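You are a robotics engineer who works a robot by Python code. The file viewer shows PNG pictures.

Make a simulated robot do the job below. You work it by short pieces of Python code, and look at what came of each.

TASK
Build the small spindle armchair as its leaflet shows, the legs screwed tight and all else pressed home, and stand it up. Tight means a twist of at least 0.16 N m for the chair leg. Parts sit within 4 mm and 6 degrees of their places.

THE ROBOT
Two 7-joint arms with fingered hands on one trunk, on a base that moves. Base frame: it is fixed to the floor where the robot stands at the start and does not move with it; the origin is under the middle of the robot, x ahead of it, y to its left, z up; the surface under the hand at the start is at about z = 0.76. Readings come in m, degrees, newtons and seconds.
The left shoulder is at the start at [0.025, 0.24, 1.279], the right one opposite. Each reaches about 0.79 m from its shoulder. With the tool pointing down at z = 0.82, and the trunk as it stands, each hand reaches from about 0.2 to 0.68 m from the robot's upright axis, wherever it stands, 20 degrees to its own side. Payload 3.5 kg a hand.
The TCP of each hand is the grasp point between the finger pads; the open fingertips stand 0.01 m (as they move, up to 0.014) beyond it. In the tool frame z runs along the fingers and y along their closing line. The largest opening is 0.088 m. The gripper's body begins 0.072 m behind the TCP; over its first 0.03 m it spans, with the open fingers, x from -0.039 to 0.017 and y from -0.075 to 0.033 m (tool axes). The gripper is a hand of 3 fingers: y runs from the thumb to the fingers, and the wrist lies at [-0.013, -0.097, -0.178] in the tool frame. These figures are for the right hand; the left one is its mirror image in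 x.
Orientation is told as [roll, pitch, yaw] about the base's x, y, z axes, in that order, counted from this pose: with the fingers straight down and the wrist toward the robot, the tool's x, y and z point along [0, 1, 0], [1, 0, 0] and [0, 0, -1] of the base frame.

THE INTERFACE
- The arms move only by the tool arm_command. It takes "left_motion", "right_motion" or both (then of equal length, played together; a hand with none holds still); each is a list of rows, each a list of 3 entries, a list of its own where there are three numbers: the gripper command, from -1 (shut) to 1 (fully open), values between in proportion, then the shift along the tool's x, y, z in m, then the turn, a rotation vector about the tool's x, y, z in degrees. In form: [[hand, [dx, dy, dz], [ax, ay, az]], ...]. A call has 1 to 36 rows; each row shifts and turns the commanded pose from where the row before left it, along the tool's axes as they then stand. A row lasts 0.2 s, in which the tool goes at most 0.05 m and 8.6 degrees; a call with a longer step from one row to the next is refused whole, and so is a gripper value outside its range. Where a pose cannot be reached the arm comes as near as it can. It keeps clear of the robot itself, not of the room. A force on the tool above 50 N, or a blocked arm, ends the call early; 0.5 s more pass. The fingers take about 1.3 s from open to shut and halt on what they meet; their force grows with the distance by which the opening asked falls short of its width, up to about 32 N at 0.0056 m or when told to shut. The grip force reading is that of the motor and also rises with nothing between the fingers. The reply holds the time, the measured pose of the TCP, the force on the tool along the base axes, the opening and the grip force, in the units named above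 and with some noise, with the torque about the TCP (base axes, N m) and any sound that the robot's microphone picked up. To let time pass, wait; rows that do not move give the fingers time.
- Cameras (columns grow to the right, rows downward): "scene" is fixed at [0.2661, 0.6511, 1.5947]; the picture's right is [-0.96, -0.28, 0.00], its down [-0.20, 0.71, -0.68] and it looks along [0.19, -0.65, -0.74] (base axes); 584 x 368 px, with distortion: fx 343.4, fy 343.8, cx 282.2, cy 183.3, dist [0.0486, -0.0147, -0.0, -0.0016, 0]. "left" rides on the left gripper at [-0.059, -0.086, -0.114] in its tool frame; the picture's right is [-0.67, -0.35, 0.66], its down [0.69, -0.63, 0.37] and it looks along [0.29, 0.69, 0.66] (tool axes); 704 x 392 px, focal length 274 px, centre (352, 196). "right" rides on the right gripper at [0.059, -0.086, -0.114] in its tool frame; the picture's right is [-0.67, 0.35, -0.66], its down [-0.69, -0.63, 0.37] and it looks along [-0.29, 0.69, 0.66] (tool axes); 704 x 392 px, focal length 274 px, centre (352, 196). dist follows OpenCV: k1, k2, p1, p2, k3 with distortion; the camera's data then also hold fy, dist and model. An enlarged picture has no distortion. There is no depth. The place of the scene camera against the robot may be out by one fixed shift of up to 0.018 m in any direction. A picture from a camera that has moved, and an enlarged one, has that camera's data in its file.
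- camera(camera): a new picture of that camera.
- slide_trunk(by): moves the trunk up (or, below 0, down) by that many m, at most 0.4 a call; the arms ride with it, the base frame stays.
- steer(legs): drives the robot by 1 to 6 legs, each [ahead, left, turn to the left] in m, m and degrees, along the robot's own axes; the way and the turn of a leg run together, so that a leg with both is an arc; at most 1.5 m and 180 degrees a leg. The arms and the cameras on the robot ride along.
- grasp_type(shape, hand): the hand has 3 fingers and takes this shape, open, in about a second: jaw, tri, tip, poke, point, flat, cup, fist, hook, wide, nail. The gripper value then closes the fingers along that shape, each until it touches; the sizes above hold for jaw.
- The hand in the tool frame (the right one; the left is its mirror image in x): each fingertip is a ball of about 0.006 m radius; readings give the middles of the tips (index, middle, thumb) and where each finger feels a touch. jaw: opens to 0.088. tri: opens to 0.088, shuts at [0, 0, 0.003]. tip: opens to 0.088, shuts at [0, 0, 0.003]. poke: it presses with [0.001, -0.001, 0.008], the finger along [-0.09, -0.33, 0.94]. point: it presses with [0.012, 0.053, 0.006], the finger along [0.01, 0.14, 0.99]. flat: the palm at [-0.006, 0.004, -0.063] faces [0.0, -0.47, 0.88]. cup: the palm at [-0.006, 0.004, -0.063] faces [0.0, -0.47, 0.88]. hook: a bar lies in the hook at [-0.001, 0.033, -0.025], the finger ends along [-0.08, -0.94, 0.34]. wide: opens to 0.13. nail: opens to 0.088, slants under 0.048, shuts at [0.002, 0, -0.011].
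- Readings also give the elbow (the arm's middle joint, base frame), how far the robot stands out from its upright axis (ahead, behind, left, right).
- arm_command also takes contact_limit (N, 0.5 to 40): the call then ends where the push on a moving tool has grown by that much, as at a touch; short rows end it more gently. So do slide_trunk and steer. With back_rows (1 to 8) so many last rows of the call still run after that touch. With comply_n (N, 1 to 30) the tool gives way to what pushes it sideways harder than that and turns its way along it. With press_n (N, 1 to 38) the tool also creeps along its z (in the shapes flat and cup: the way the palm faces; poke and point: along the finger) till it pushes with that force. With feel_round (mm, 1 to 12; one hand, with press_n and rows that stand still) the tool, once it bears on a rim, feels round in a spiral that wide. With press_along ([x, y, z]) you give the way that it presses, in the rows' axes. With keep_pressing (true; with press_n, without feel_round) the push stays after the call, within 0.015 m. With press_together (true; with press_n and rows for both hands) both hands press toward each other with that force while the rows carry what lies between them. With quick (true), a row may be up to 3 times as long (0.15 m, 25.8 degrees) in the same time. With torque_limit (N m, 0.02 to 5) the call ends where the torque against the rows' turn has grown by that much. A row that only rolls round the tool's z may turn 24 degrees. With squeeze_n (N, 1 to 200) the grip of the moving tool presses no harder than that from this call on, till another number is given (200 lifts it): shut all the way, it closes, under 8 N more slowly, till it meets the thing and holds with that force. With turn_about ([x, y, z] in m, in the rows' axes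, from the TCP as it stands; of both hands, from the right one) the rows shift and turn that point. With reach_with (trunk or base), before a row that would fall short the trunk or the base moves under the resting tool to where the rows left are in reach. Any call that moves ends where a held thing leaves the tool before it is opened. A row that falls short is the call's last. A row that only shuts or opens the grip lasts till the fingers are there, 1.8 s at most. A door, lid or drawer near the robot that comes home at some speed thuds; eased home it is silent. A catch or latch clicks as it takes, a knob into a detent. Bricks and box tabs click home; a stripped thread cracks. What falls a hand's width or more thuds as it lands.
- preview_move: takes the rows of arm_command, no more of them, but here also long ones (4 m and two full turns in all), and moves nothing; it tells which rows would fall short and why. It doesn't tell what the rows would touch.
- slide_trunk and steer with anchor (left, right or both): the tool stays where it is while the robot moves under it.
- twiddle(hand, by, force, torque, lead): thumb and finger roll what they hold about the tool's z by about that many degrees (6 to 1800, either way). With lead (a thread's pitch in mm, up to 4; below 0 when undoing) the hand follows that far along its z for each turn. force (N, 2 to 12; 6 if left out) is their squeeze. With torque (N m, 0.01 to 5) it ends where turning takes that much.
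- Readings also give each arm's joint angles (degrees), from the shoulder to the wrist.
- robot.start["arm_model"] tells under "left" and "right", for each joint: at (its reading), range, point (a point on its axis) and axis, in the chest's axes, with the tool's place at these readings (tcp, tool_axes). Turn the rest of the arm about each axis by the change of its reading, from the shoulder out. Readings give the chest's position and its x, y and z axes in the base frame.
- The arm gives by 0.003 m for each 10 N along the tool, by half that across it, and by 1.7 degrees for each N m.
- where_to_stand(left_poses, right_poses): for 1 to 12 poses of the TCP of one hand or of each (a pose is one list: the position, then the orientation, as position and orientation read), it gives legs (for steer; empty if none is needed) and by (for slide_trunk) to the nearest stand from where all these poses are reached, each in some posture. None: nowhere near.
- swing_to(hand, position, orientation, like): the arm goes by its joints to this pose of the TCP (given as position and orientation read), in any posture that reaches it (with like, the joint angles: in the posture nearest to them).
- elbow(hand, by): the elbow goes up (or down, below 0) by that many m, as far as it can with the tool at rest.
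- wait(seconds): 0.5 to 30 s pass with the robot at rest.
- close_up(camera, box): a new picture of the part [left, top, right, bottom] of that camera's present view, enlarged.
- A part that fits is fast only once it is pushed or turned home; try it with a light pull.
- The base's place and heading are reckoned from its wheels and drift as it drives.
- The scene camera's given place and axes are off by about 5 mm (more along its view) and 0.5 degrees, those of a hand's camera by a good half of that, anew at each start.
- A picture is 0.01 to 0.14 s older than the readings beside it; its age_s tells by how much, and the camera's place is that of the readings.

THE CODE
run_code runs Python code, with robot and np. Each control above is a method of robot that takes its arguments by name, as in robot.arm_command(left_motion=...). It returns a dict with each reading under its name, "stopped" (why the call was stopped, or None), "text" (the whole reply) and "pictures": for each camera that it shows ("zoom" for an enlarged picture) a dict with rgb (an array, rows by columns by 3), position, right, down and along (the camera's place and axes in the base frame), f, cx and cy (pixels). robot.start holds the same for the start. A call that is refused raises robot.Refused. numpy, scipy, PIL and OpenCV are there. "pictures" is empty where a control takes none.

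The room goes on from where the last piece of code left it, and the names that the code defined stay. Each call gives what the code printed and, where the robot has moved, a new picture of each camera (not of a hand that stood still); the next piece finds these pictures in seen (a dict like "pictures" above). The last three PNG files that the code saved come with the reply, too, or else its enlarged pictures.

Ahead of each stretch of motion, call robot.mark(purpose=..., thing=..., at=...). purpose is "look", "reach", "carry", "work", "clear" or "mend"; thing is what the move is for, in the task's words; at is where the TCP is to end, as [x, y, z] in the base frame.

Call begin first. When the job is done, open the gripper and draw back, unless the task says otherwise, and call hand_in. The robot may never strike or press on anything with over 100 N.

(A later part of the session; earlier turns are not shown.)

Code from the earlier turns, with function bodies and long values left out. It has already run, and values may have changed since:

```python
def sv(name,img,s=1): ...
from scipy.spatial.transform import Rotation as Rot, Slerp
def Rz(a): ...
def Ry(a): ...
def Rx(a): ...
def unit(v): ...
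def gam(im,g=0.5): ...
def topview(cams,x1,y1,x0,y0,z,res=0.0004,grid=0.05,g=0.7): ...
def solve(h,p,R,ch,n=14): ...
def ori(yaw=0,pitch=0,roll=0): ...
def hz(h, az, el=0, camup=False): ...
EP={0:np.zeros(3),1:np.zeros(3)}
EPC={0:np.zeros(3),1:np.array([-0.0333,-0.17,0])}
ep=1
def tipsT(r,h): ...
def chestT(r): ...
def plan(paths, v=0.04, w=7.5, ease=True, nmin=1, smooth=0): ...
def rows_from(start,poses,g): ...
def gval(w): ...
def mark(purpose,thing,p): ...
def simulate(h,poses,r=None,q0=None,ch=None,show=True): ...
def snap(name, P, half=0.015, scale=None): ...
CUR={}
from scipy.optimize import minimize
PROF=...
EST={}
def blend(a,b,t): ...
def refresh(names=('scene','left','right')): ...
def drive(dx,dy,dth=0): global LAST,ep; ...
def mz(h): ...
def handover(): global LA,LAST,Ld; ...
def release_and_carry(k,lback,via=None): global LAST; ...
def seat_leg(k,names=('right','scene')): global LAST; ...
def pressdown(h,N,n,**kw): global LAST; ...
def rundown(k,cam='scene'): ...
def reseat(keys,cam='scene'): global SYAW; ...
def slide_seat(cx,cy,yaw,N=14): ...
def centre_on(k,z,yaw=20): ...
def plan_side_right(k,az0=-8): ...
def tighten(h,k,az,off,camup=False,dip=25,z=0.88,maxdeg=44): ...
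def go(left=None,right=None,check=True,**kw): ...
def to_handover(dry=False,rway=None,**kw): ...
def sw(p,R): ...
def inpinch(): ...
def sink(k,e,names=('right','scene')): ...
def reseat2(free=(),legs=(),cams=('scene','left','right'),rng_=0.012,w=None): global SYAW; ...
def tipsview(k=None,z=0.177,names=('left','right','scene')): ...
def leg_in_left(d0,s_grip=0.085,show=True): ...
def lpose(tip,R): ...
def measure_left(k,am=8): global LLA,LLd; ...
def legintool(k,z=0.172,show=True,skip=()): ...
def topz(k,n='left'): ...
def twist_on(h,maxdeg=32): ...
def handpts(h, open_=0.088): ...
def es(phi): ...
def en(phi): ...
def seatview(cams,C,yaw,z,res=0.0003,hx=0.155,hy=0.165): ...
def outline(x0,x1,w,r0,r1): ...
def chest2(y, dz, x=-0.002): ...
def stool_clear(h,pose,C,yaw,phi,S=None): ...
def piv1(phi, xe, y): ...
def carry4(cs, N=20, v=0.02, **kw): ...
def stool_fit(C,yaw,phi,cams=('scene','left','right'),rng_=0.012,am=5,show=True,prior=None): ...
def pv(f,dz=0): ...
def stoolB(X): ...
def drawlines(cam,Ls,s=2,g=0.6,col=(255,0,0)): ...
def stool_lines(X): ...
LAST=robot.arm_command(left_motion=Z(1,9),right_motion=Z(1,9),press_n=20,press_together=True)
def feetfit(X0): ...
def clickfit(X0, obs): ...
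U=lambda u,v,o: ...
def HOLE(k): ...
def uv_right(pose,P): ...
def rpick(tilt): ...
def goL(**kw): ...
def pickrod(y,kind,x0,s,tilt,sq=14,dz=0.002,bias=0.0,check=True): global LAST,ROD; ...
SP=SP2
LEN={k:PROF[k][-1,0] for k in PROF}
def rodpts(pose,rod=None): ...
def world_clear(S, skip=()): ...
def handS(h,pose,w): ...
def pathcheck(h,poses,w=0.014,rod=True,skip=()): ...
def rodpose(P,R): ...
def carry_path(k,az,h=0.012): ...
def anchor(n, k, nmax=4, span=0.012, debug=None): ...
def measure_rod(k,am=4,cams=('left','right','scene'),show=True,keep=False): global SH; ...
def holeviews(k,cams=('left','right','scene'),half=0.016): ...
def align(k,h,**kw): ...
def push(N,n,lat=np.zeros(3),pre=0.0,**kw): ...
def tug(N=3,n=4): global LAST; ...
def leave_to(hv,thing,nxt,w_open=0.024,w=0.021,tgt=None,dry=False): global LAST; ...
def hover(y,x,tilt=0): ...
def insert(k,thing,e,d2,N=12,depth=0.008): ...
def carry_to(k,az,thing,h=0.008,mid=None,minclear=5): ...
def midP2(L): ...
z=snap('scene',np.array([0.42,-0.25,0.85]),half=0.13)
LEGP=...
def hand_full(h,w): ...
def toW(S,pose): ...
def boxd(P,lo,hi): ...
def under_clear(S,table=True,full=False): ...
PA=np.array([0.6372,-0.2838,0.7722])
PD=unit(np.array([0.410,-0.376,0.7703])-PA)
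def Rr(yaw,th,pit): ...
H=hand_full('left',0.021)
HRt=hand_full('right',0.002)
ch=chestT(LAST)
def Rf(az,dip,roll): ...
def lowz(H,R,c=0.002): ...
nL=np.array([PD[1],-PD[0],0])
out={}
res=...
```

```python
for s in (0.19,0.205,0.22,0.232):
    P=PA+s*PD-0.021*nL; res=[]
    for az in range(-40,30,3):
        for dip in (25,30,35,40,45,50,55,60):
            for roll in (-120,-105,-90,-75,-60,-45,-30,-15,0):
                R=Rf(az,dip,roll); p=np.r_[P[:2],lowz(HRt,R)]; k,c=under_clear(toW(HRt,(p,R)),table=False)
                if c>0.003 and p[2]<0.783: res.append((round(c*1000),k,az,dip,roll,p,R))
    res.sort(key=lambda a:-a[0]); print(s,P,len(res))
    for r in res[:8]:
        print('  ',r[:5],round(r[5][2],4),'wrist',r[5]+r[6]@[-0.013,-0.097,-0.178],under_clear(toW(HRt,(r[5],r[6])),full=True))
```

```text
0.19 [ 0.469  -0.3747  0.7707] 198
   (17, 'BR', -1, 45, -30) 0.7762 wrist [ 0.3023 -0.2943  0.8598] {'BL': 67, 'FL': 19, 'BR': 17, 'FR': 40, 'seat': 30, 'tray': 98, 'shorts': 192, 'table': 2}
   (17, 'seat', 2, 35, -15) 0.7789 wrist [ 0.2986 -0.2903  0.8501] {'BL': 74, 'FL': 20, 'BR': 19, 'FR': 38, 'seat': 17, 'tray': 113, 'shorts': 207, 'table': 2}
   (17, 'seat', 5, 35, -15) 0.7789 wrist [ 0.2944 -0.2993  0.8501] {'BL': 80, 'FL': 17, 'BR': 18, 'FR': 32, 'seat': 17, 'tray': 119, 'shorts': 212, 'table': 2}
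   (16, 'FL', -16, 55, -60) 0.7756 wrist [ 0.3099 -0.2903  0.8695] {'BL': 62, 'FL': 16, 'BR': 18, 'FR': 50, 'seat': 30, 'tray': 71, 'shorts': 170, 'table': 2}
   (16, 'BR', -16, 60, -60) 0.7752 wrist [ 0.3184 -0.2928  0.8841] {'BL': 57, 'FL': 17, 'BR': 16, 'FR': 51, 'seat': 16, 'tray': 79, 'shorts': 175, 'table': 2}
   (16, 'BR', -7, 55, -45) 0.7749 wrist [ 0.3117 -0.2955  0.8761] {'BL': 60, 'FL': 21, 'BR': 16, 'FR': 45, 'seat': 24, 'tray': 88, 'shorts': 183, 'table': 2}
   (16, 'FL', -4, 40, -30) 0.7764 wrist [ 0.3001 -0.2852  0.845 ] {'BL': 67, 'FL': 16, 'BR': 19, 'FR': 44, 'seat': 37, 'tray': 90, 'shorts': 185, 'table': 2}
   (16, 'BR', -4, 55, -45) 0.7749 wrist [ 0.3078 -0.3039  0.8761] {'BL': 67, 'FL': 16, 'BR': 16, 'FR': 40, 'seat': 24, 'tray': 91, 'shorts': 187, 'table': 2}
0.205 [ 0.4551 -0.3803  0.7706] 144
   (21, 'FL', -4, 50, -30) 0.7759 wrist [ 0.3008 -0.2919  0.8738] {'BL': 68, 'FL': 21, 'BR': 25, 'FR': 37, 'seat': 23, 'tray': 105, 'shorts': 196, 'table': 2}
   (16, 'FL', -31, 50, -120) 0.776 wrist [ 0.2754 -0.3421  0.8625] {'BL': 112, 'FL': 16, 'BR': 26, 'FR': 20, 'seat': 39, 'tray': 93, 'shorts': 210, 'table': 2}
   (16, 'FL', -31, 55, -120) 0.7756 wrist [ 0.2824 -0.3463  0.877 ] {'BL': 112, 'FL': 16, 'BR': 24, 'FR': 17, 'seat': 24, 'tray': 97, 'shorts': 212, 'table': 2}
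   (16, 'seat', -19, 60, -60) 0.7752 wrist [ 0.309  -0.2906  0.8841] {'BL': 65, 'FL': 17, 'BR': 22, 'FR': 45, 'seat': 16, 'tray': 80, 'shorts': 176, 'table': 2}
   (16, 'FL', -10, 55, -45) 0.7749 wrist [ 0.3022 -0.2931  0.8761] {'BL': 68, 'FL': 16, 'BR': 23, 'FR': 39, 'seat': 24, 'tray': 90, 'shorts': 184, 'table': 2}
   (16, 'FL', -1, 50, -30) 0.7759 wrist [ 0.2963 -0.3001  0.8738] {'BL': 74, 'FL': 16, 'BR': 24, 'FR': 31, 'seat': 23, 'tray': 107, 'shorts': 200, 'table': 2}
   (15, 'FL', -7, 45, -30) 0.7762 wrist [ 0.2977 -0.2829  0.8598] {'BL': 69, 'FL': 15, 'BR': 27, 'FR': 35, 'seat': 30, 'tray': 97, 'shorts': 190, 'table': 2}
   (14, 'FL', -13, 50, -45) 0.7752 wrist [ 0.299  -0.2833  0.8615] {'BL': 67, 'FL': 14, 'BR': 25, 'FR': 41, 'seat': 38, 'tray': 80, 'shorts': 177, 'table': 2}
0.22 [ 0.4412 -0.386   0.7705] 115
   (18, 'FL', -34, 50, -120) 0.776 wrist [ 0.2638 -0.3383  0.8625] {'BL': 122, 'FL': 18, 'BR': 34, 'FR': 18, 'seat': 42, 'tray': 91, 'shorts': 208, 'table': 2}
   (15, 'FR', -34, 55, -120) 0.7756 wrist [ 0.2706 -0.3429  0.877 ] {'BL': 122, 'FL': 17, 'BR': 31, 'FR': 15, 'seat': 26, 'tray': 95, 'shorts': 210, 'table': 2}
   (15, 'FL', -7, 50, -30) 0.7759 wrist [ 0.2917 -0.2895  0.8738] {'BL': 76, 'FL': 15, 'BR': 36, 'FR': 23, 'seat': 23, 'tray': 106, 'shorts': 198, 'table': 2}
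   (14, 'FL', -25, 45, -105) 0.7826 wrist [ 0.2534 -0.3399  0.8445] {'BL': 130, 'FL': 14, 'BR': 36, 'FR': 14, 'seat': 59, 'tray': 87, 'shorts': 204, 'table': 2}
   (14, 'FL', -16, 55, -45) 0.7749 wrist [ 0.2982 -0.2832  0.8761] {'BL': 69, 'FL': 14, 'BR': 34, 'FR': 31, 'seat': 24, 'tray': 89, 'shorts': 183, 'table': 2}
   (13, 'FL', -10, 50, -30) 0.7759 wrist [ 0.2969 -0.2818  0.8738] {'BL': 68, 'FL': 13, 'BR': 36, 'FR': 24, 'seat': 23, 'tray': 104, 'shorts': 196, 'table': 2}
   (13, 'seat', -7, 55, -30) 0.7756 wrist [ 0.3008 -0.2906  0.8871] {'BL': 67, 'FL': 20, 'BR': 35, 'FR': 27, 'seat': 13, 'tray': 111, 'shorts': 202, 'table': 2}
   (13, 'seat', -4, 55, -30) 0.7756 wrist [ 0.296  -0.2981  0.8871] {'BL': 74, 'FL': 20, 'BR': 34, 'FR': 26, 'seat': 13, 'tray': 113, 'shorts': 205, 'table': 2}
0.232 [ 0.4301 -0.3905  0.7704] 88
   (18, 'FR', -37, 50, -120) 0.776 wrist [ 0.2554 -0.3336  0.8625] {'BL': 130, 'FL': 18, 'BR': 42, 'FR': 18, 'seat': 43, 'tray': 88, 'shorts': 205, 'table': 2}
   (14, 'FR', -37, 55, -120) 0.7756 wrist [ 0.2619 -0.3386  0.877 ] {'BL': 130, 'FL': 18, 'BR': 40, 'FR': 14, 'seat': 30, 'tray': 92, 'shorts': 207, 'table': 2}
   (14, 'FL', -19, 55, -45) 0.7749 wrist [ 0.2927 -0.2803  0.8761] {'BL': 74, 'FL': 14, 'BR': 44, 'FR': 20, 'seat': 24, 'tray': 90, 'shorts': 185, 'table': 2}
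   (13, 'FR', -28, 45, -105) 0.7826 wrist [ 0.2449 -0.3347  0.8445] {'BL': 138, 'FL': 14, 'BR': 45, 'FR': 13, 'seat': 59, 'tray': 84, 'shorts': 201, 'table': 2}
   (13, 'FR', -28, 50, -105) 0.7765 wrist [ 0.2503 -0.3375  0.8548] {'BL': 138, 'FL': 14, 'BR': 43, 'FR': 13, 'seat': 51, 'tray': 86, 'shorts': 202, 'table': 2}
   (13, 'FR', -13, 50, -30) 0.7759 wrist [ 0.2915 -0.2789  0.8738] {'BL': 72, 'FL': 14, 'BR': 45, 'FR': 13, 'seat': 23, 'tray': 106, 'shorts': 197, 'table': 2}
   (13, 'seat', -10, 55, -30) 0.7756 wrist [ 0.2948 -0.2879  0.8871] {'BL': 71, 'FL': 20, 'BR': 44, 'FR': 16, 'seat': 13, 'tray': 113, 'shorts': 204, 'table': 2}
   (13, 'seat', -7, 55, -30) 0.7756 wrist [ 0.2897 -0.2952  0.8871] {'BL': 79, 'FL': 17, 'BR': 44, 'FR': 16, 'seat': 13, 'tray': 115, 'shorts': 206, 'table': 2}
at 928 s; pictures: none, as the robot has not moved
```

```python
def rodd(S,A,d,kind='post'):
    s=np.clip((S[:,:3]-A)@d,0,LEN[kind]); return (np.linalg.norm(S[:,:3]-A-s[:,None]*d,axis=1)-S[:,3]-np.interp(s,*PROF[kind].T)).min()
def seg(a,b,n=6): return [blend(a,b,t) for t in np.linspace(0,1,n)]
def best_at(P,x0,zfix=None,w=0.02,c=0.0025):
    def mk(x): R=Rf(*x); return (np.r_[P[:2],lowz(HRt,R,c) if zfix is None else zfix],R)
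    f=lambda x:-min(under_clear(toW(HRt,mk(x)),table=False)[1]*1000,30)+w*np.abs(x-x0).sum()
    s=minimize(f,np.array(x0,float),method='Nelder-Mead',options=dict(initial_simplex=np.array(x0)+np.r_[[[0,0,0]],5*np.eye(3)])); return s.x,mk(s.x)
KS=[]
for P,x0,zf in (([0.25,-0.345],[15,42,-35],0.80),([0.35,-0.345],[15,42,-35],0.80),([0.425,-0.362],[5,42,-30],0.797),([0.453,-0.383],[-4,45,-30],0.792),([0.454,-0.383],[-4,49,-30],None),([0.44,-0.345],[10,48,-32],None),([0.427,-0.305],[26,46,-36],None),([0.415,-0.266],[42,44,-40],None)):
    x,ps=best_at(np.array(P),np.array(x0,float),zf); KS.append(ps); S=toW(HRt,ps)
    print(P,np.round(x),round(ps[0][2],4),under_clear(S,full=True),'rod',round(rodd(S,PA,PD)*1000),'wrist',ps[0]+ps[1]@[-0.013,-0.097,-0.178])
for i in range(len(KS)-1):
    ps=seg(KS[i],KS[i+1]); print(i,[round(under_clear(toW(HRt,p),table=False)[1]*1000) for p in ps],[round(rodd(toW(HRt,p),PA,PD)*1000) for p in ps])
chN=chest2(-0.11,0)
for k in (0,4,7):
    so=solve('right',KS[k][0],KS[k][1],chN,n=10); print(k,[(np.round(s[1]),round(s[2],3),s[3]) for s in so[:3]])
```

```text
[0.25, -0.345] [ 15.  42. -35.] 0.8 {'BL': 247, 'FL': 117, 'BR': 228, 'FR': 70, 'seat': 92, 'tray': 170, 'shorts': 253, 'table': 26} rod 145 wrist [ 0.0607 -0.3212  0.8698]
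[0.35, -0.345] [ -3.  42. -74.] 0.8 {'BL': 160, 'FL': 66, 'BR': 136, 'FR': 30, 'seat': 51, 'tray': 93, 'shorts': 192, 'table': 25} rod 53 wrist [ 0.1538 -0.3214  0.8471]
[0.425, -0.362] [ -20.   22. -109.] 0.797 {'BL': 119, 'FL': 30, 'BR': 63, 'FR': 30, 'seat': 74, 'tray': 89, 'shorts': 207, 'table': -58} rod 5 wrist [ 0.224  -0.3374  0.7812]
[0.453, -0.383] [ -9.  49. -37.] 0.792 {'BL': 68, 'FL': 17, 'BR': 26, 'FR': 36, 'seat': 17, 'tray': 105, 'shorts': 194, 'table': 19} rod 9 wrist [ 0.2984 -0.2873  0.8827]
[0.454, -0.383] [ -5.  52. -32.] 0.7761 {'BL': 68, 'FL': 23, 'BR': 24, 'FR': 35, 'seat': 23, 'tray': 106, 'shorts': 198, 'table': 3} rod -2 wrist [ 0.302  -0.2943  0.8775]
[0.44, -0.345] [  3.  56. -26.] 0.7765 {'BL': 71, 'FL': 7, 'BR': 55, 'FR': 44, 'seat': 7, 'tray': 99, 'shorts': 178, 'table': 2} rod -7 wrist [ 0.2914 -0.2703  0.8932]
[0.427, -0.305] [ 17.  44. -82.] 0.7776 {'BL': 77, 'FL': 30, 'BR': 97, 'FR': 30, 'seat': 70, 'tray': 90, 'shorts': 205, 'table': 2} rod 33 wrist [ 0.2396 -0.3612  0.8323]
[0.415, -0.266] [ 51.  37. -40.] 0.7758 {'BL': 64, 'FL': 30, 'BR': 107, 'FR': 30, 'seat': 71, 'tray': 97, 'shorts': 210, 'table': 2} rod 42 wrist [ 0.2462 -0.3673  0.8258]
0 [70, 54, 41, 32, 27, 30] [145, 126, 108, 89, 70, 53]
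1 [30, 26, 25, 26, 28, 30] [53, 41, 30, 20, 12, 5]
2 [30, 2, -25, -31, -9, 17] [5, 3, 2, 3, 5, 9]
3 [17, 18, 19, 20, 21, 23] [9, 7, 5, 3, 0, -2]
4 [23, 18, 15, 12, 9, 7] [-2, -7, -13, -7, -14, -7]
5 [7, -24, -29, -14, 9, 30] [-7, -1, 7, 15, 24, 33]
6 [30, 30, 29, 29, 30, 30] [33, 41, 46, 49, 45, 42]
0 [(array([-17.,  47., -59., 121.,  79.,  89., -59.]), np.float64(0.026), array([-0.0545, -0.5511,  0.9973])), (array([-46.,   7., -19., 119., -96., -25., 151.]), np.float64(0.026), array([-0.1941, -0.3524,  0.9982])), (array([-49.,  -1., -14., 119.,  60.,  16., -29.]), np.float64(0.023), array([-0.1942, -0.3116,  1.0015]))]
4 [(array([  3.,  18., -28.,  98., 107.,  84., -86.]), np.float64(0.063), array([ 0.0526, -0.4309,  0.9161])), (array([  16.,   35.,  -50.,   99.,   -2., -103.,  167.]), np.float64(0.091), array([ 0.115 , -0.4978,  0.9552])), (array([  32.,   44.,  -73.,   99.,   19., -115., -169.]), np.float64(0.103), array([ 0.1844, -0.5226,  1.0059]))]
7 [(array([ -6.,  27., -27.,  95.,  43.,   8.,  11.]), np.float64(0.099), array([ 0.002 , -0.474 ,  0.9327])), (array([-11.,  10.,  -9.,  95., 108., -18., -56.]), np.float64(0.081), array([-0.0258, -0.3963,  0.9136])), (array([ -7.,  25., -26.,  95.,  33.,   7.,  21.]), np.float64(0.098), array([-0.0012, -0.4688,  0.9308]))]
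at 928 s; pictures: none, as the robot has not moved
```

```python
PTS=np.array([[0.26,-0.35],[0.35,-0.36],[0.415,-0.372],[0.442,-0.3885],[0.442,-0.3885],[0.434,-0.35],[0.429,-0.31],[0.426,-0.268]])
ZF=[0.80,0.80,0.798,0.792,None,None,None,None]
def mkpath(X):
    X=X.reshape(-1,3); out=[]
    for P,x,zf in zip(PTS,X,ZF):
        R=Rf(*x); out.append((np.r_[P,lowz(HRt,R,0.0025) if zf is None else zf],R))
    return out
def cost(X):
    K=mkpath(X); c=0
    for i in range(len(K)-1):
        for ps in seg(K[i],K[i+1],4)[1:]:
            S=toW(HRt,ps); v=under_clear(S,table=False)[1]*1000; c+=max(0,26-v)**2
            c+=max(0,12-(S[np.array(HRt[:,2])<-0.05,2]-S[HRt[:,2]<-0.05,3]-0.761).min()*1000)**2
            if i<3: c+=max(0,7-rodd(S,PA,PD)*1000)**2*2
        c+=0.02*np.degrees(Rot.from_matrix(K[i][1]@K[i+1][1].T).magnitude())**2
    for k in K[4:]: c+=(max(0,k[0][2]-0.7765)*1000)**2*10
    return c
best={}
for nm,X0 in (('palm',[[-10,50,-105],[-15,50,-110],[-28,50,-118],[-34,50,-120],[-34,50,-120],[-15,50,-110],[3,50,-102],[22,48,-95]]),('camup',[[10,45,-30],[5,45,-30],[-3,46,-30],[-7,48,-32],[-7,50,-30],[8,48,-35],[25,45,-40],[42,44,-42]])):
    s=minimize(cost,np.array(X0,float).ravel(),method='L-BFGS-B',options=dict(maxiter=25,eps=0.05)); K=mkpath(s.x); best[nm]=(s.x,K); print(nm,round(s.fun))
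    for x,ps in zip(s.x.reshape(-1,3),K):
        S=toW(HRt,ps); print('  ',np.round(x),ps[0],under_clear(S,full=True),'rod',round(rodd(S,PA,PD)*1000),'wrist',ps[0]+ps[1]@[-0.013,-0.097,-0.178])
    print('  ',[min(round(under_clear(toW(HRt,p),table=False)[1]*1000) for p in seg(K[i],K[i+1])) for i in range(len(K)-1)])
```

```text
palm 66
   [ -10.   50. -105.] [ 0.26 -0.35  0.8 ] {'BL': 234, 'FL': 105, 'BR': 216, 'FR': 63, 'seat': 73, 'tray': 178, 'shorts': 274, 'table': 25} rod 134 wrist [ 0.0724 -0.3537  0.8777]
   [ -29.   45. -112.] [ 0.35 -0.36  0.8 ] {'BL': 162, 'FL': 67, 'BR': 130, 'FR': 34, 'seat': 48, 'tray': 93, 'shorts': 198, 'table': 15} rod 50 wrist [ 0.1633 -0.3129  0.8647]
   [ -36.   46. -125.] [ 0.415 -0.372  0.798] {'BL': 119, 'FL': 27, 'BR': 64, 'FR': 31, 'seat': 32, 'tray': 84, 'shorts': 199, 'table': 17} rod 9 wrist [ 0.2344 -0.3238  0.8775]
   [ -43.   46. -136.] [ 0.442  -0.3885  0.792 ] {'BL': 113, 'FL': 24, 'BR': 33, 'FR': 24, 'seat': 24, 'tray': 98, 'shorts': 214, 'table': 12} rod 10 wrist [ 0.268  -0.3323  0.8804]
   [ -46.   50. -139.] [ 0.442  -0.3885  0.7754] {'BL': 111, 'FL': 24, 'BR': 31, 'FR': 24, 'seat': 24, 'tray': 98, 'shorts': 215, 'table': 2} rod -3 wrist [ 0.2751 -0.334   0.8776]
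   [ -18.   51. -114.] [ 0.434  -0.35    0.7766] {'BL': 98, 'FL': 26, 'BR': 61, 'FR': 27, 'seat': 44, 'tray': 89, 'shorts': 206, 'table': 2} rod -3 wrist [ 0.2503 -0.3447  0.8631]
   [   4.   51. -103.] [ 0.429  -0.31    0.7769] {'BL': 74, 'FL': 33, 'BR': 96, 'FR': 31, 'seat': 48, 'tray': 97, 'shorts': 212, 'table': 2} rod 29 wrist [ 0.2492 -0.3582  0.8582]
   [ 21.  50. -95.] [ 0.426  -0.268   0.7771] {'BL': 53, 'FL': 28, 'BR': 122, 'FR': 39, 'seat': 51, 'tray': 88, 'shorts': 204, 'table': 2} rod 69 wrist [ 0.2589 -0.3553  0.8527]
   [29, 27, 24, 24, 24, 26, 28]
camup 7812
   [  8.  44. -30.] [ 0.26 -0.35  0.8 ] {'BL': 241, 'FL': 116, 'BR': 219, 'FR': 61, 'seat': 88, 'tray': 150, 'shorts': 230, 'table': 26} rod 134 wrist [ 0.0817 -0.2959  0.8809]
   [  3.  32. -46.] [ 0.35 -0.36  0.8 ] {'BL': 173, 'FL': 54, 'BR': 132, 'FR': 3, 'seat': 64, 'tray': 93, 'shorts': 191, 'table': 25} rod 51 wrist [ 0.1552 -0.3106  0.8292]
   [  7.  52. -24.] [ 0.415 -0.372  0.798] {'BL': 112, 'FL': -11, 'BR': 61, 'FR': 4, 'seat': -11, 'tray': 135, 'shorts': 217, 'table': 23} rod 9 wrist [ 0.2577 -0.306   0.9082]
   [-13.  50. -37.] [ 0.442  -0.3885  0.792 ] {'BL': 70, 'FL': 14, 'BR': 34, 'FR': 25, 'seat': 15, 'tray': 107, 'shorts': 195, 'table': 19} rod 9 wrist [ 0.296  -0.2821  0.8849]
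   [  8.  54. -25.] [ 0.442  -0.3885  0.7768] {'BL': 97, 'FL': 16, 'BR': 30, 'FR': 7, 'seat': 10, 'tray': 131, 'shorts': 224, 'table': 2} rod 1 wrist [ 0.2834 -0.3284  0.8887]
   [ 27.  40. -21.] [ 0.434  -0.35    0.7783] {'BL': 116, 'FL': 12, 'BR': 54, 'FR': 6, 'seat': 20, 'tray': 128, 'shorts': 225, 'table': 2} rod -11 wrist [ 0.2464 -0.3493  0.8562]
   [ 29.  32. -49.] [ 0.429  -0.31    0.7781] {'BL': 82, 'FL': 24, 'BR': 81, 'FR': 23, 'seat': 85, 'tray': 88, 'shorts': 201, 'table': 2} rod 22 wrist [ 0.2333 -0.3576  0.8047]
   [ 46.  38. -47.] [ 0.426  -0.268   0.7764] {'BL': 56, 'FL': 23, 'BR': 102, 'FR': 30, 'seat': 79, 'tray': 93, 'shorts': 205, 'table': 2} rod 44 wrist [ 0.2529 -0.3643  0.8213]
   [3, -16, -11, 7, 4, 6, 23]
at 928 s; pictures: none, as the robot has not moved
```

```python
mark('mend','back post',np.array([0.26,-0.35,0.80]))
drive(0,0.11)
refresh()
print(EST['left'][0],EST['right'][0],chestT(LAST)[0])
print(EP[ep],EPC[ep])
for n in ('scene','right','left'): print(n,anchor(n,'hA1',nmax=6,span=0.015))
```

```text
base [-0.0022 -0.1073  0.    ] -9.4 None
[ 0.4606 -0.2518  1.1429] [ 0.3803 -0.4507  1.0968] [-0.0063 -0.1074  1.2065]
[ 0.0015  0.0023 -0.1043] [-0.0333 -0.17    0.    ]
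scene (array([ 0.0001, -0.    , -0.0002]), ['A1', 'P1', 'A2'])
right (array([-0.0008, -0.0013,  0.0016]), ['A1', 'P1', 'A2', 'A3', 'P2', 'A4'])
left (array([ 0.0009, -0.0001,  0.0009]), ['A3'])
at 935 s; pictures: scene, right, left, 2680_zoom.png, 2681_zoom.png, 2682_zoom.png
```

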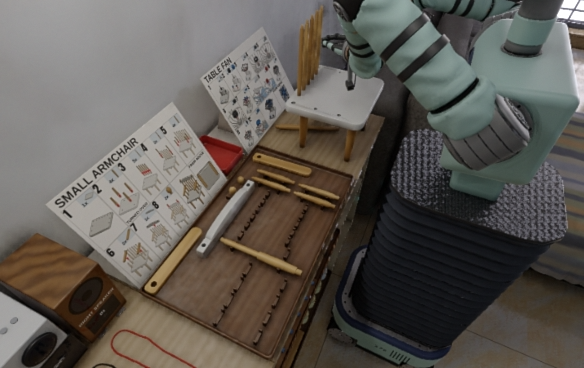

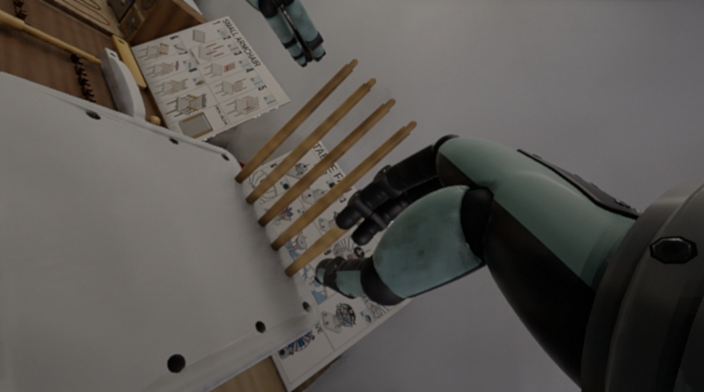

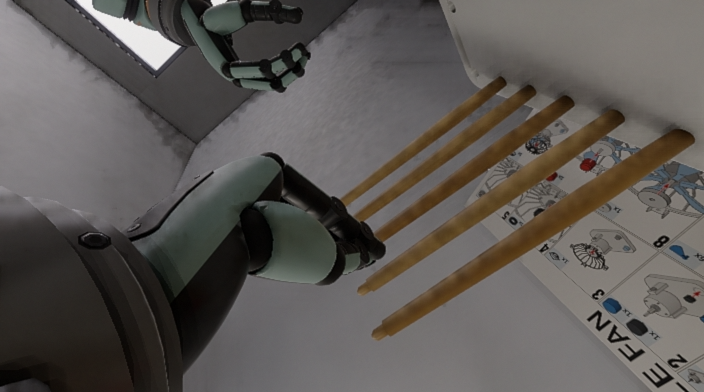

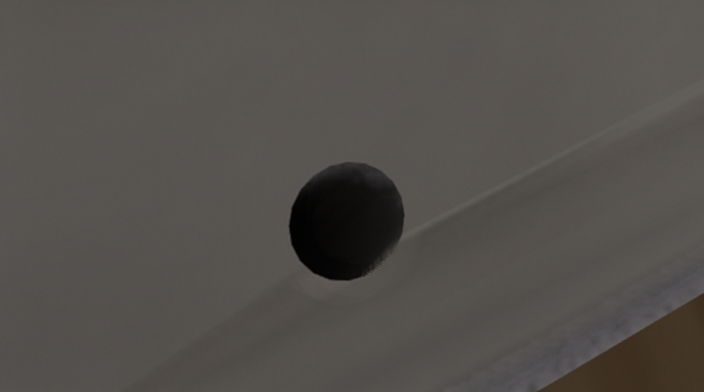

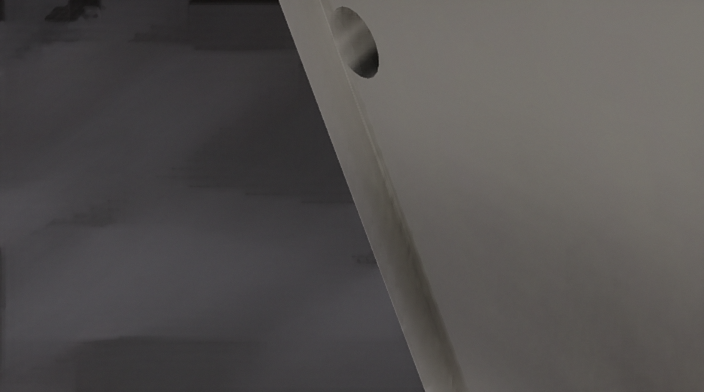

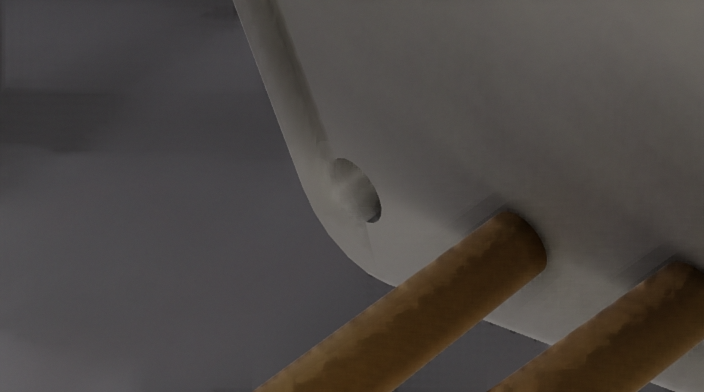

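```python
def full_clear(S):
    o=under_clear(S,table=False,full=True); o['tab']=round((boxd(S[:,:3],[0.271,-0.535,0],[1,1,0.761])-S[:,3]).min()*1000)
    k,c=world_clear(S); o[k+'_']=c; k=min(o,key=o.get); return k,o[k]
def armS(log):
    return [np.array([np.r_[l[3]+(l[4]-l[3])*t,0.05-0.01*t] for t in np.linspace(0,1,7)]) for l in log]
def chk(h,poses,w,rod=False):
    H=hand_full(h,w); a=[full_clear(toW(H,ps)) for ps in poses]; print(h,'hand',min(a,key=lambda x:x[1]),[x[1] for x in a])
    q,log=simulate(h,poses); a=[full_clear(S) for S in armS(log)]; print('   forearm',min(a,key=lambda x:x[1]))
    if rod:
        a=[full_clear(rodpts(ps)) for ps in poses]; print('   rod',min(a,key=lambda x:x[1]),[x[1] for x in a])
    return log
X=best['palm'][0].reshape(-1,3); KP=best['palm'][1]
RW=[(np.array([0.27,-0.525,1.04]),ori(35,-30)),(np.array([0.235,-0.50,0.92]),ori(22,-35)),(np.array([0.245,-0.41,0.83]),Rf(5,50,-100)),(np.array([0.29,-0.36,0.803]),Rf(-14,48,-107))]
WAIT=(np.array([0.415,-0.10,0.85]),rpick(22))
p,R=EST['left']; a=(p+[-0.02,0.05,0.0],R); m=blend(a,WAIT,0.5); m[0][:]=[0.43,-0.09,1.06]; m2=blend(a,WAIT,0.85); m2[0][:]=[0.42,-0.08,0.92]
LW=[blend((p,R),m,0.4),m,m2,WAIT]
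pl=plan({'left':[EST['left']]+LW,'right':[EST['right']]+RW},0.04,7.5,smooth=1)
lg=chk('left',pl['left'],0.022); lg=chk('right',pl['right'],0.002); print([np.round(l[3],2) for l in lg[::3]])
_=go(left=LW,right=RW,smooth=1,dry=True)
lg=chk('right',pl['right']+plan({'right':[RW[-1]]+KP[1:]},0.02,5)['right'],0.002); print([np.round(l[3],2) for l in lg[::4]],[np.round(l[5]) for l in lg[::6]])
```

```text
left hand ('tray', 47) [55, 57, 62, 73, 90, 113, 109, 97, 81, 69, 63, 60, 58, 47]
left err 0.0000 margin 15 body 0.072 low elbow [0.3042 0.269  1.1272] q end [ 68.  44. -93.  91. -33.  24.  82.]
    room clearance of forearm (0.134, array([0.4278, 0.0565, 0.9786]), 'table')
   forearm ('shorts', 142)
right hand ('tab', 28) [114, 103, 94, 83, 64, 46, 41, 38, 37, 42, 48, 38, 34, 28]
right err 0.0001 margin 3 body -0.024 low elbow [-0.1491 -0.2609  0.9742] q end [ -42.  -20.    6.  120.   96.  -27. -105.]
    room clearance of forearm (0.077, array([ 0.0673, -0.5316,  0.9704]), 'sofa')
   forearm ('seat', 158)
[array([-0.05, -0.63,  1.13]), array([-0.13, -0.58,  1.09]), array([-0.18, -0.47,  1.02]), array([-0.18, -0.35,  0.98]), array([-0.14, -0.24,  0.98])]
left err 0.0000 margin 15 body 0.072 low elbow [0.3042 0.269  1.1272] q end [ 68.  44. -93.  91. -33.  24.  82.]
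    room clearance of forearm (0.134, array([0.4278, 0.0565, 0.9786]), 'table')
right err 0.0001 margin 3 body -0.024 low elbow [-0.1491 -0.2609  0.9742] q end [ -42.  -20.    6.  120.   96.  -27. -105.]
    room clearance of forearm (0.077, array([ 0.0673, -0.5316,  0.9704]), 'sofa')
14 rows; ["right hand would fall short: row 14 (row 14: the arm would meet the robot's body; short by 0.019 m and 3.0 degrees; another posture of the arm reaches the last pose; with reach_with the robot looks for a place from which the rows are in reach)", 'left fingertips at the last pose, as now bent (base frame): [[0.386, -0.168, 0.846], [0.399, -0.176, 0.846], [0.392, -0.172, 0.848]]', 'right fingertips at the last pose, as now bent (base frame): [[0.239, -0.402, 0.809], [0.235, -0.415, 0.812], [0.212, -0.406, 0.79]]']
right hand ('tab', 2) [114, 103, 94, 83, 64, 46, 41, 38, 37, 42, 48, 38, 34, 28, 28, 26, 26, 25, 21, 19, 16, 13, 8, 2, 2, 2, 3, 3, 3, 3, 3, 3, 2]
right err 0.0001 margin 3 body -0.027 low elbow [-0.0084 -0.3843  0.9071] q end [  -5.   27.  -26.  101.  153.    5. -139.]
    room clearance of forearm (0.041, array([ 0.2589, -0.3549,  0.8526]), 'table')
   forearm ('seat', 18)
[array([-0.05, -0.63,  1.13]), array([-0.16, -0.55,  1.07]), array([-0.18, -0.39,  0.99]), array([-0.14, -0.24,  0.98]), array([-0.11, -0.24,  0.96]), array([-0.04, -0.35,  0.91]), array([-0.02, -0.39,  0.91]), array([-0.02, -0.43,  0.92]), array([ 0.01, -0.47,  0.93])] [array([-29.,  69.,  39., 127., 124., -48., -20.]), array([-43.,  25.,  36., 129., 121., -57., -49.]), array([-42., -20.,  11., 122.,  96., -35., -97.]), array([ -24.,   -7.,   -6.,  111.,  106.,   15., -139.]), array([ -10.,   10.,  -13.,  104.,  129.,   32., -159.]), array([  -8.,   24.,  -22.,  102.,  149.,    9., -142.])]
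at 937 s; pictures: scene
```

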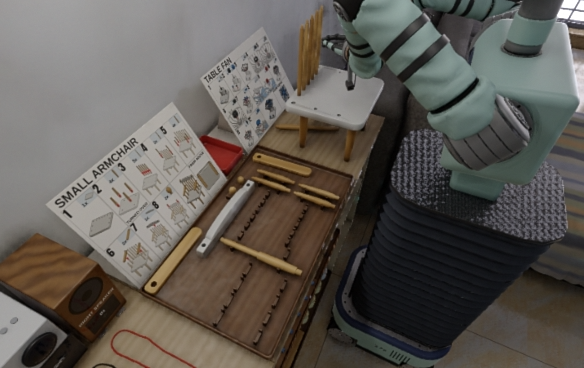

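```python
RW=[(np.array([0.28,-0.525,1.04]),ori(38,-30)),(np.array([0.245,-0.50,0.92]),ori(34,-35)),(np.array([0.25,-0.41,0.83]),Rf(25,50,-95)),(np.array([0.32,-0.352,0.803]),Rf(6,49,-100))]
R2=[(np.array([0.375,-0.355,0.80]),Rf(-16,48,-110)),KP[2],(KP[3][0]+[0.001,-0.006,0],KP[3][1]),(KP[4][0]+[0.001,-0.006,0.0005],KP[4][1])]
R3=[(KP[i][0]+[0,0,0.0005],KP[i][1]) for i in (5,6,7)]
pl=plan({'left':[EST['left']]+LW,'right':[EST['right']]+RW},0.04,7.5,smooth=1)
allp=pl['right']+plan({'right':[RW[-1]]+R2+R3},0.025,6)['right']; print(len(allp))
lg=chk('right',allp,0.002); print([round(rodd(toW(HRt,ps),PA,PD)*1000) for ps in allp[14:]])
print([round((boxd(toW(HRt,ps)[:,:3],[-0.2,-0.25,0],[0.185,0.03,0.91])-HRt[:,3]).min()*1000) for ps in allp])
print(robot.preview_move(right_motion=rows_from(EST['right'],allp,-1)[:36])['text'])
```

```text
30
right hand ('tab', 3) [114, 101, 92, 78, 55, 38, 33, 27, 29, 38, 36, 23, 25, 28, 24, 20, 24, 24, 22, 15, 12, 3, 3, 3, 3, 3, 3, 3, 3, 3]
right err 0.0002 margin 3 body -0.030 low elbow [-0.0351 -0.35    0.9095] q end [ -7.  22. -22. 101.  39.  -6. -23.]
    room clearance of forearm (0.042, array([ 0.2589, -0.3549,  0.8531]), 'table')
   forearm ('seat_', 17)
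[66, 49, 34, 23, 11, 9, 11, -2, -6, -10, -2, 10, 23, 41, 61, 69]
[315, 309, 304, 296, 279, 259, 242, 221, 199, 172, 145, 102, 61, 40, 30, 14, 7, 23, 44, 67, 87, 85, 76, 66, 58, 50, 45, 40, 37, 36]
right hand would fall short: row 17 (row 17: the arm would meet the robot's body; short by 0.008 m and 2.0 degrees; another posture of the arm reaches the last pose; with reach_with the robot looks for a place from which the rows are in reach)
right fingertips at the last pose, as now bent (base frame): [[0.386, -0.328, 0.785], [0.388, -0.342, 0.785], [0.362, -0.34, 0.764]]
at 939 s; pictures: scene
```

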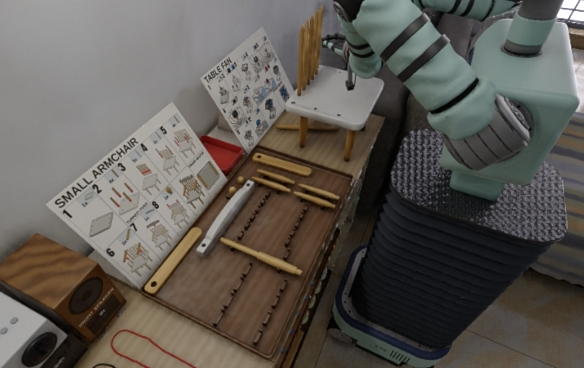

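```python
RW=[(np.array([0.28,-0.525,1.04]),ori(38,-30)),(np.array([0.245,-0.50,0.92]),ori(34,-35)),(np.array([0.25,-0.405,0.83]),Rf(27,50,-95)),(np.array([0.33,-0.33,0.803]),Rf(14,49,-98))]
R2=[(np.array([0.395,-0.33,0.80]),Rf(-3,48,-104)),(np.array([0.427,-0.362,0.80]),Rf(-26,47,-119)),(KP[3][0]+[0.001,-0.007,0.002],KP[3][1]),(KP[4][0]+[0.001,-0.009,0.0005],KP[4][1])]
pl=plan({'left':[EST['left']]+LW,'right':[EST['right']]+RW},0.04,7.5,smooth=1)
allp=pl['right']+plan({'right':[RW[-1]]+R2+R3},0.025,6)['right']; print(len(allp))
lg=chk('right',allp,0.002); print([round(rodd(toW(HRt,ps),PA,PD)*1000) for ps in allp[14:]])
print([round((boxd(toW(HRt,ps)[:,:3],[-0.2,-0.25,0],[0.185,0.03,0.91])-HRt[:,3]).min()*1000) for ps in allp])
print(robot.preview_move(right_motion=rows_from(EST['right'],allp,-1)[:36])['text'])
```

```text
32
right hand ('tab', 3) [114, 102, 93, 82, 59, 40, 33, 28, 28, 34, 39, 30, 30, 30, 28, 28, 27, 25, 25, 26, 21, 18, 14, 3, 3, 3, 3, 3, 3, 3, 3, 3]
right err 0.0002 margin 3 body -0.030 low elbow [-0.0351 -0.3488  0.9095] q end [ -7.  22. -21. 101.  40.  -6. -24.]
    room clearance of forearm (0.042, array([ 0.2589, -0.3549,  0.8531]), 'table')
   forearm ('seat', 16)
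[74, 63, 47, 37, 28, 17, 8, 11, 13, 0, -4, -11, -1, 10, 24, 41, 61, 69]
[315, 310, 305, 298, 282, 263, 246, 226, 204, 181, 156, 125, 90, 57, 39, 30, 15, 15, 28, 44, 61, 75, 88, 86, 76, 66, 58, 50, 45, 40, 37, 36]
right hand would fall short: row 20 (row 20: the arm would meet the robot's body; short by 0.016 m and 5.0 degrees; another posture of the arm reaches the last pose; with reach_with the robot looks for a place from which the rows are in reach)
right fingertips at the last pose, as now bent (base frame): [[0.385, -0.328, 0.784], [0.388, -0.341, 0.785], [0.362, -0.34, 0.764]]
at 941 s; pictures: scene
```

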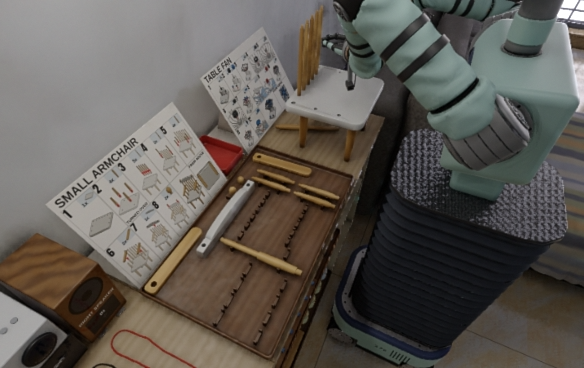

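```python
mark('mend','back post',RW[-1][0])
goL(left=LW,right=RW,gl=gval(0.03),gr=-1,smooth=1,v=0.035,w=7,hold=1)
for h in ('left','right'): print(h,LAST[h+'_fingertips'])
allp=plan({'right':[EST['right']]+R2+R3},0.025,6)['right']; print(len(allp))
lg=chk('right',allp,0.002)
print(robot.preview_move(right_motion=rows_from(EST['right'],allp,-1)[:36])['text'])
```

```text
t 945.5 stopped: None | trunk [-0.282, 0.172]
  left T [ 0.415  -0.0993  0.8489] rpy [  0.2 -22.  -90. ] F [0.2 0.  0.6] M [0.01 0.02 0.  ] w 0.0296 grip 0.1 q [69, 45, -94, 92, -30, 23, 80]
  right T [ 0.329  -0.331   0.8031] rpy [ -6.8 -40.8  24.5] F [ 0.2 -0.1 -0.1] M [-0.03 -0.01  0.02] w 0.0 grip 32.1 q [-30, 13, -5, 116, 95, -20, -83]
   off target left [-0.2  0.8 -0.2] mm [-0.  -0.2  0.1] elbow [0.3045 0.268  1.1304]
   off target right [-0.9 -1.   0.7] mm [ 0.2 -0.2  0. ] elbow [-0.1266 -0.4069  0.9475]
left [[-0.0053, 0.0205, 0.0036], [0.0095, 0.0217, 0.0037], [-0.0001, -0.0209, 0.0023]]
right [[0.0051, -0.003, 0.0012], [-0.0084, 0.0023, 0.001], [-0.0007, 0.0025, -0.0003]]
17
right hand ('tab', 3) [28, 27, 25, 25, 26, 21, 18, 14, 3, 3, 3, 3, 3, 3, 3, 3, 3]
right err 0.0002 margin 3 body -0.030 low elbow [-0.0351 -0.3483  0.9091] q end [ -7.  22. -21. 101.  40.  -6. -24.]
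    room clearance of forearm (0.042, array([ 0.2589, -0.3549,  0.8531]), 'table')
   forearm ('seat', 16)
every row is in reach
right fingertips at the last pose, as now bent (base frame): [[0.371, -0.332, 0.773], [0.378, -0.344, 0.777], [0.375, -0.337, 0.779]]
at 946 s; pictures: scene, right, left
```

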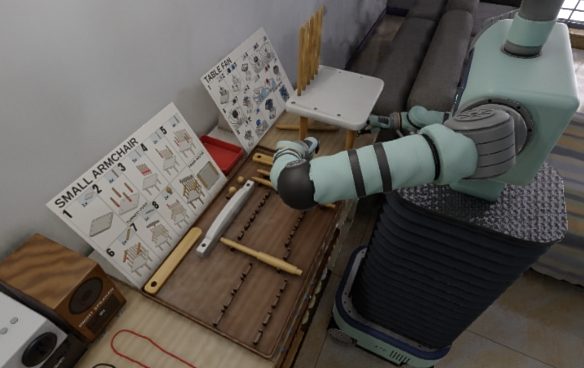

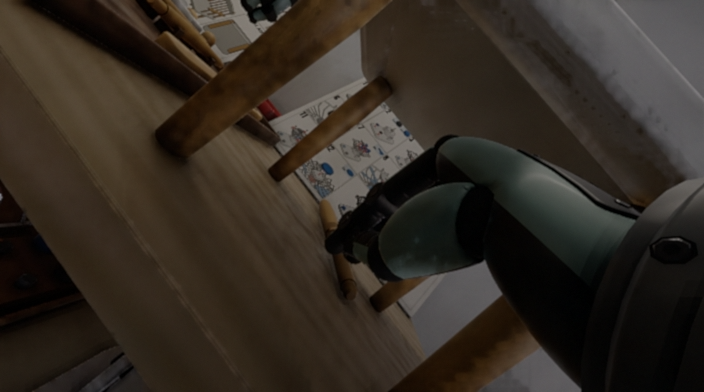

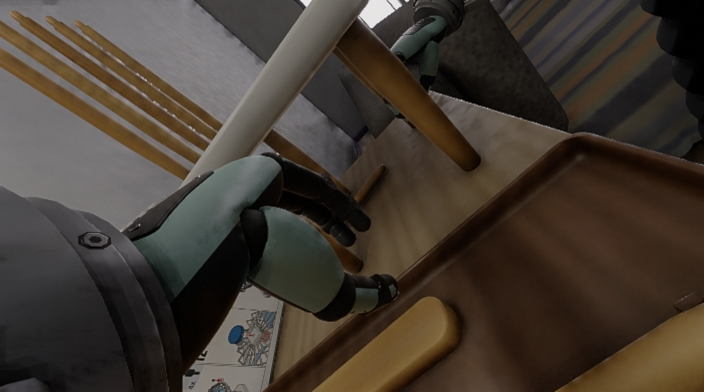

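```python
mark('mend','back post',R2[-1][0])
goL(right=R2,gr=gval(0.003),v=0.012,w=4,contact_limit=2.5,hold=1)
refresh()
print(LAST['right_fingertips'],LAST['right_touch'])
z=snap('scene',np.array([0.46,-0.33,0.78]),half=0.10); sv('a.png',gam(z['rgb'],0.55))
z=snap('left',np.array([0.44,-0.36,0.78]),half=0.09); sv('b.png',gam(z['rgb'],0.55))
sv('c.png',gam(CUR['right']['rgb'],0.5))
```

```text
t 953.7 stopped: None | trunk [-0.282, 0.172]
  right T [ 0.4438 -0.395   0.7755] rpy [-32.8 -24.6  11.2] F [ 0.7  1.1 -0.2] M [ 0.01 -0.03 -0.02] w 0.0028 grip 0.0 q [-1, 29, -29, 104, 119, 58, -148]
   off target right [0.2 3.2 1. ] mm [-0.3  0.   0.2] elbow [ 0.0306 -0.4815  0.9337]
Traceback (most recent call last):
  File "code211", line 4, in <module>
    print(LAST['right_fingertips'],LAST['right_touch'])
                                   ~~~~^^^^^^^^^^^^^^^
KeyError: 'right_touch'
at 954 s; pictures: scene, right
```

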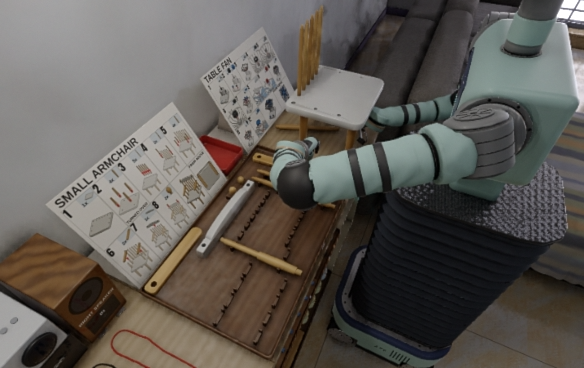

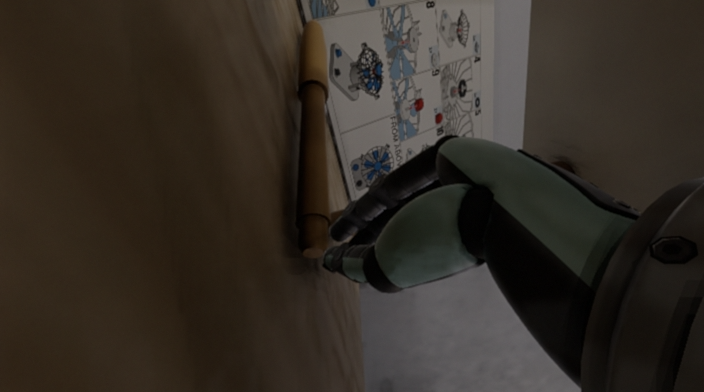

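```python
print(LAST['right_fingertips'],tipsT('right') if True else '')
z=snap('scene',np.array([0.46,-0.33,0.78]),half=0.10); sv('a.png',gam(z['rgb'],0.55))
z=snap('left',np.array([0.44,-0.36,0.78]),half=0.06); sv('b.png',gam(z['rgb'],0.5))
z=snap('right',np.array([0.44,-0.38,0.775]),half=0.035); sv('c.png',drawlines(z,[np.array([PA,PA+0.246*PD])],s=1,g=0.5))
```

```text
Traceback (most recent call last):
  File "code212", line 1, in <module>
    print(LAST['right_fingertips'],tipsT('right') if True else '')
                                   ~~~~~^^^^^^^^^
TypeError: tipsT() missing 1 required positional argument: 'h'
at 954 s; pictures: none, as the robot has not moved
```

```python
print(LAST['right_fingertips'],tipsT(LAST,'right'))
z=snap('scene',np.array([0.46,-0.33,0.78]),half=0.10); sv('a.png',gam(z['rgb'],0.55))
z=snap('left',np.array([0.44,-0.36,0.78]),half=0.06); sv('b.png',gam(z['rgb'],0.5))
z=snap('right',np.array([0.44,-0.38,0.775]),half=0.035); sv('c.png',drawlines(z,[np.array([PA,PA+0.246*PD])],s=1,g=0.5))
```

```text
[[0.0053, 0.0072, 0.0036], [-0.0091, 0.0072, 0.003], [0.0001, -0.007, 0.001]] [[ 0.4521 -0.3908  0.7731]
 [ 0.451  -0.403   0.7807]
 [ 0.438  -0.3966  0.7718]]
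at 954 s; pictures: a.png, b.png, c.png
```

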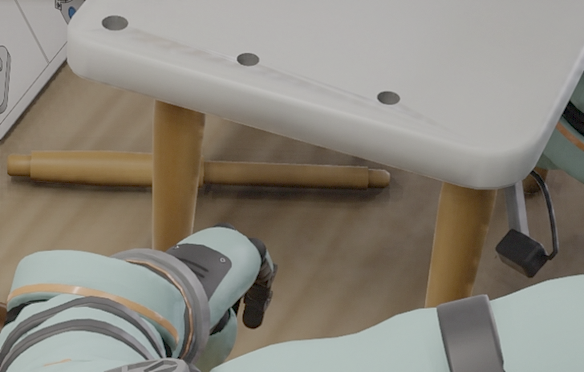

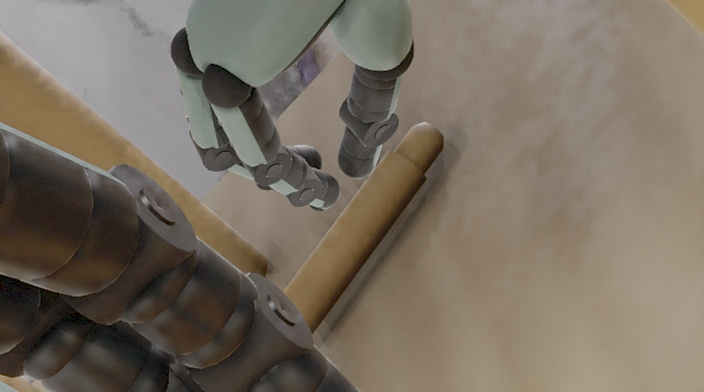

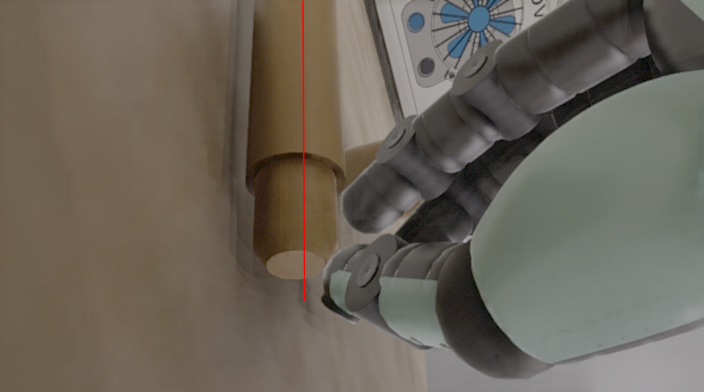

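```python
R3b=[(p+[0,0,-0.001],R) for p,R in R3]
mark('mend','back post',R3b[-1][0])
goL(right=R3b,v=0.006,w=3,contact_limit=2.5,hold=1)
refresh()
z=snap('scene',np.array([0.47,-0.27,0.78]),half=0.11); sv('a.png',gam(z['rgb'],0.55))
sv('b.png',topview([CUR['left']],0.66,-0.12,0.28,-0.42,0.771,res=0.0005,g=0.55))
sv('c.png',gam(CUR['left']['rgb'],0.55))
```

```text
t 959.5 stopped: None | trunk [-0.282, 0.172]
  right T [ 0.4269 -0.2695  0.7739] rpy [ -3.9 -39.4  27. ] F [-0.1 -0.1  0.3] M [-0.01 -0.    0.  ] w 0.0028 grip 0.0 q [-3, 31, -31, 101, 119, 10, -102]
     touch [None, None, [0.0028, -0.0113, 0.0099]]
   off target right [ 1.1 -0.7 -1.8] mm [-0.   0.2 -0.4] elbow [ 0.0195 -0.4933  0.9388]
at 959 s; pictures: scene, right, a.png, b.png, c.png
```

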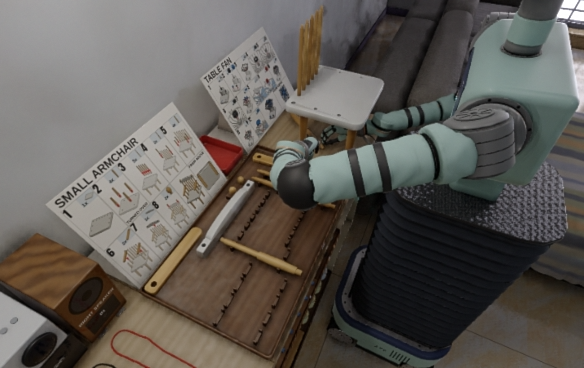

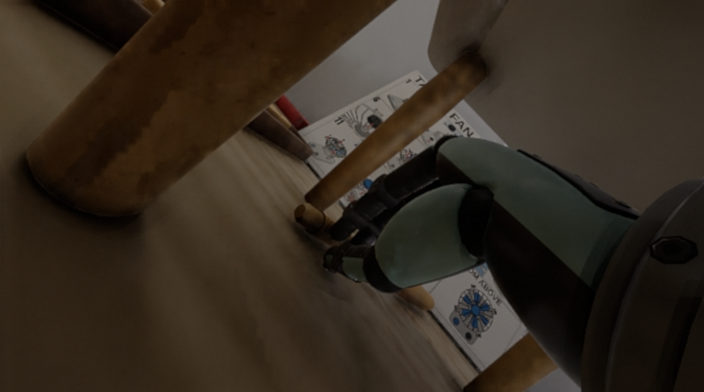

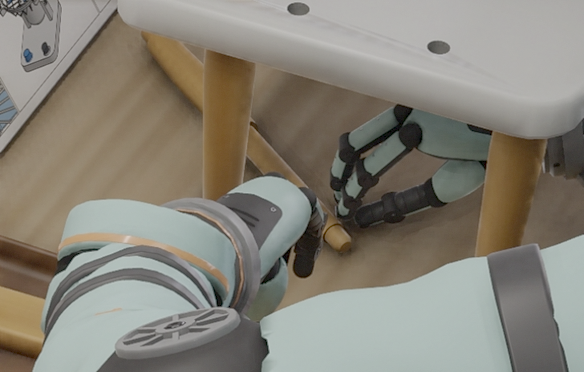

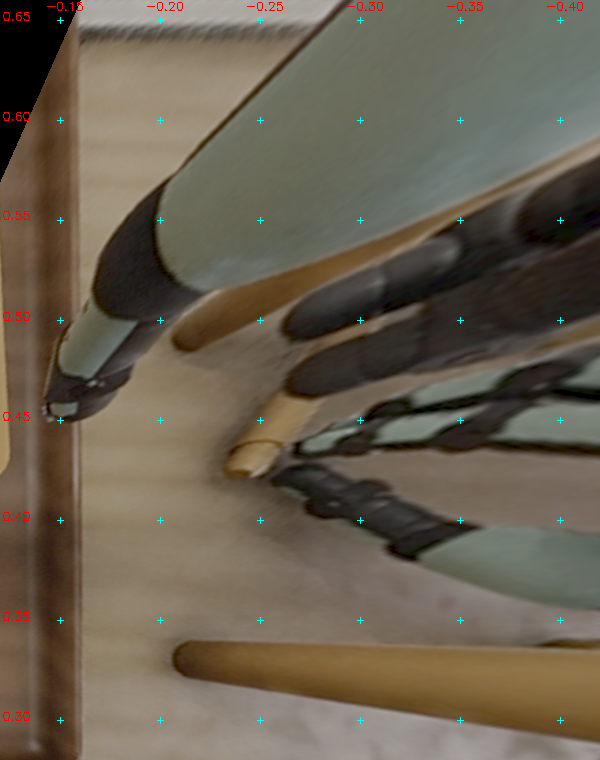

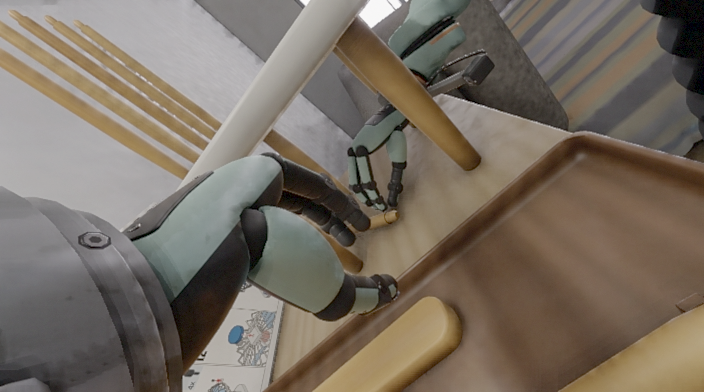

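```python
z=snap('scene',np.array([0.5,-0.3,0.77]),half=0.12)
sv('a.png',topview([z],0.68,-0.14,0.28,-0.48,0.771,res=0.0004,g=0.55))
```

```text
at 959 s; pictures: a.png
```

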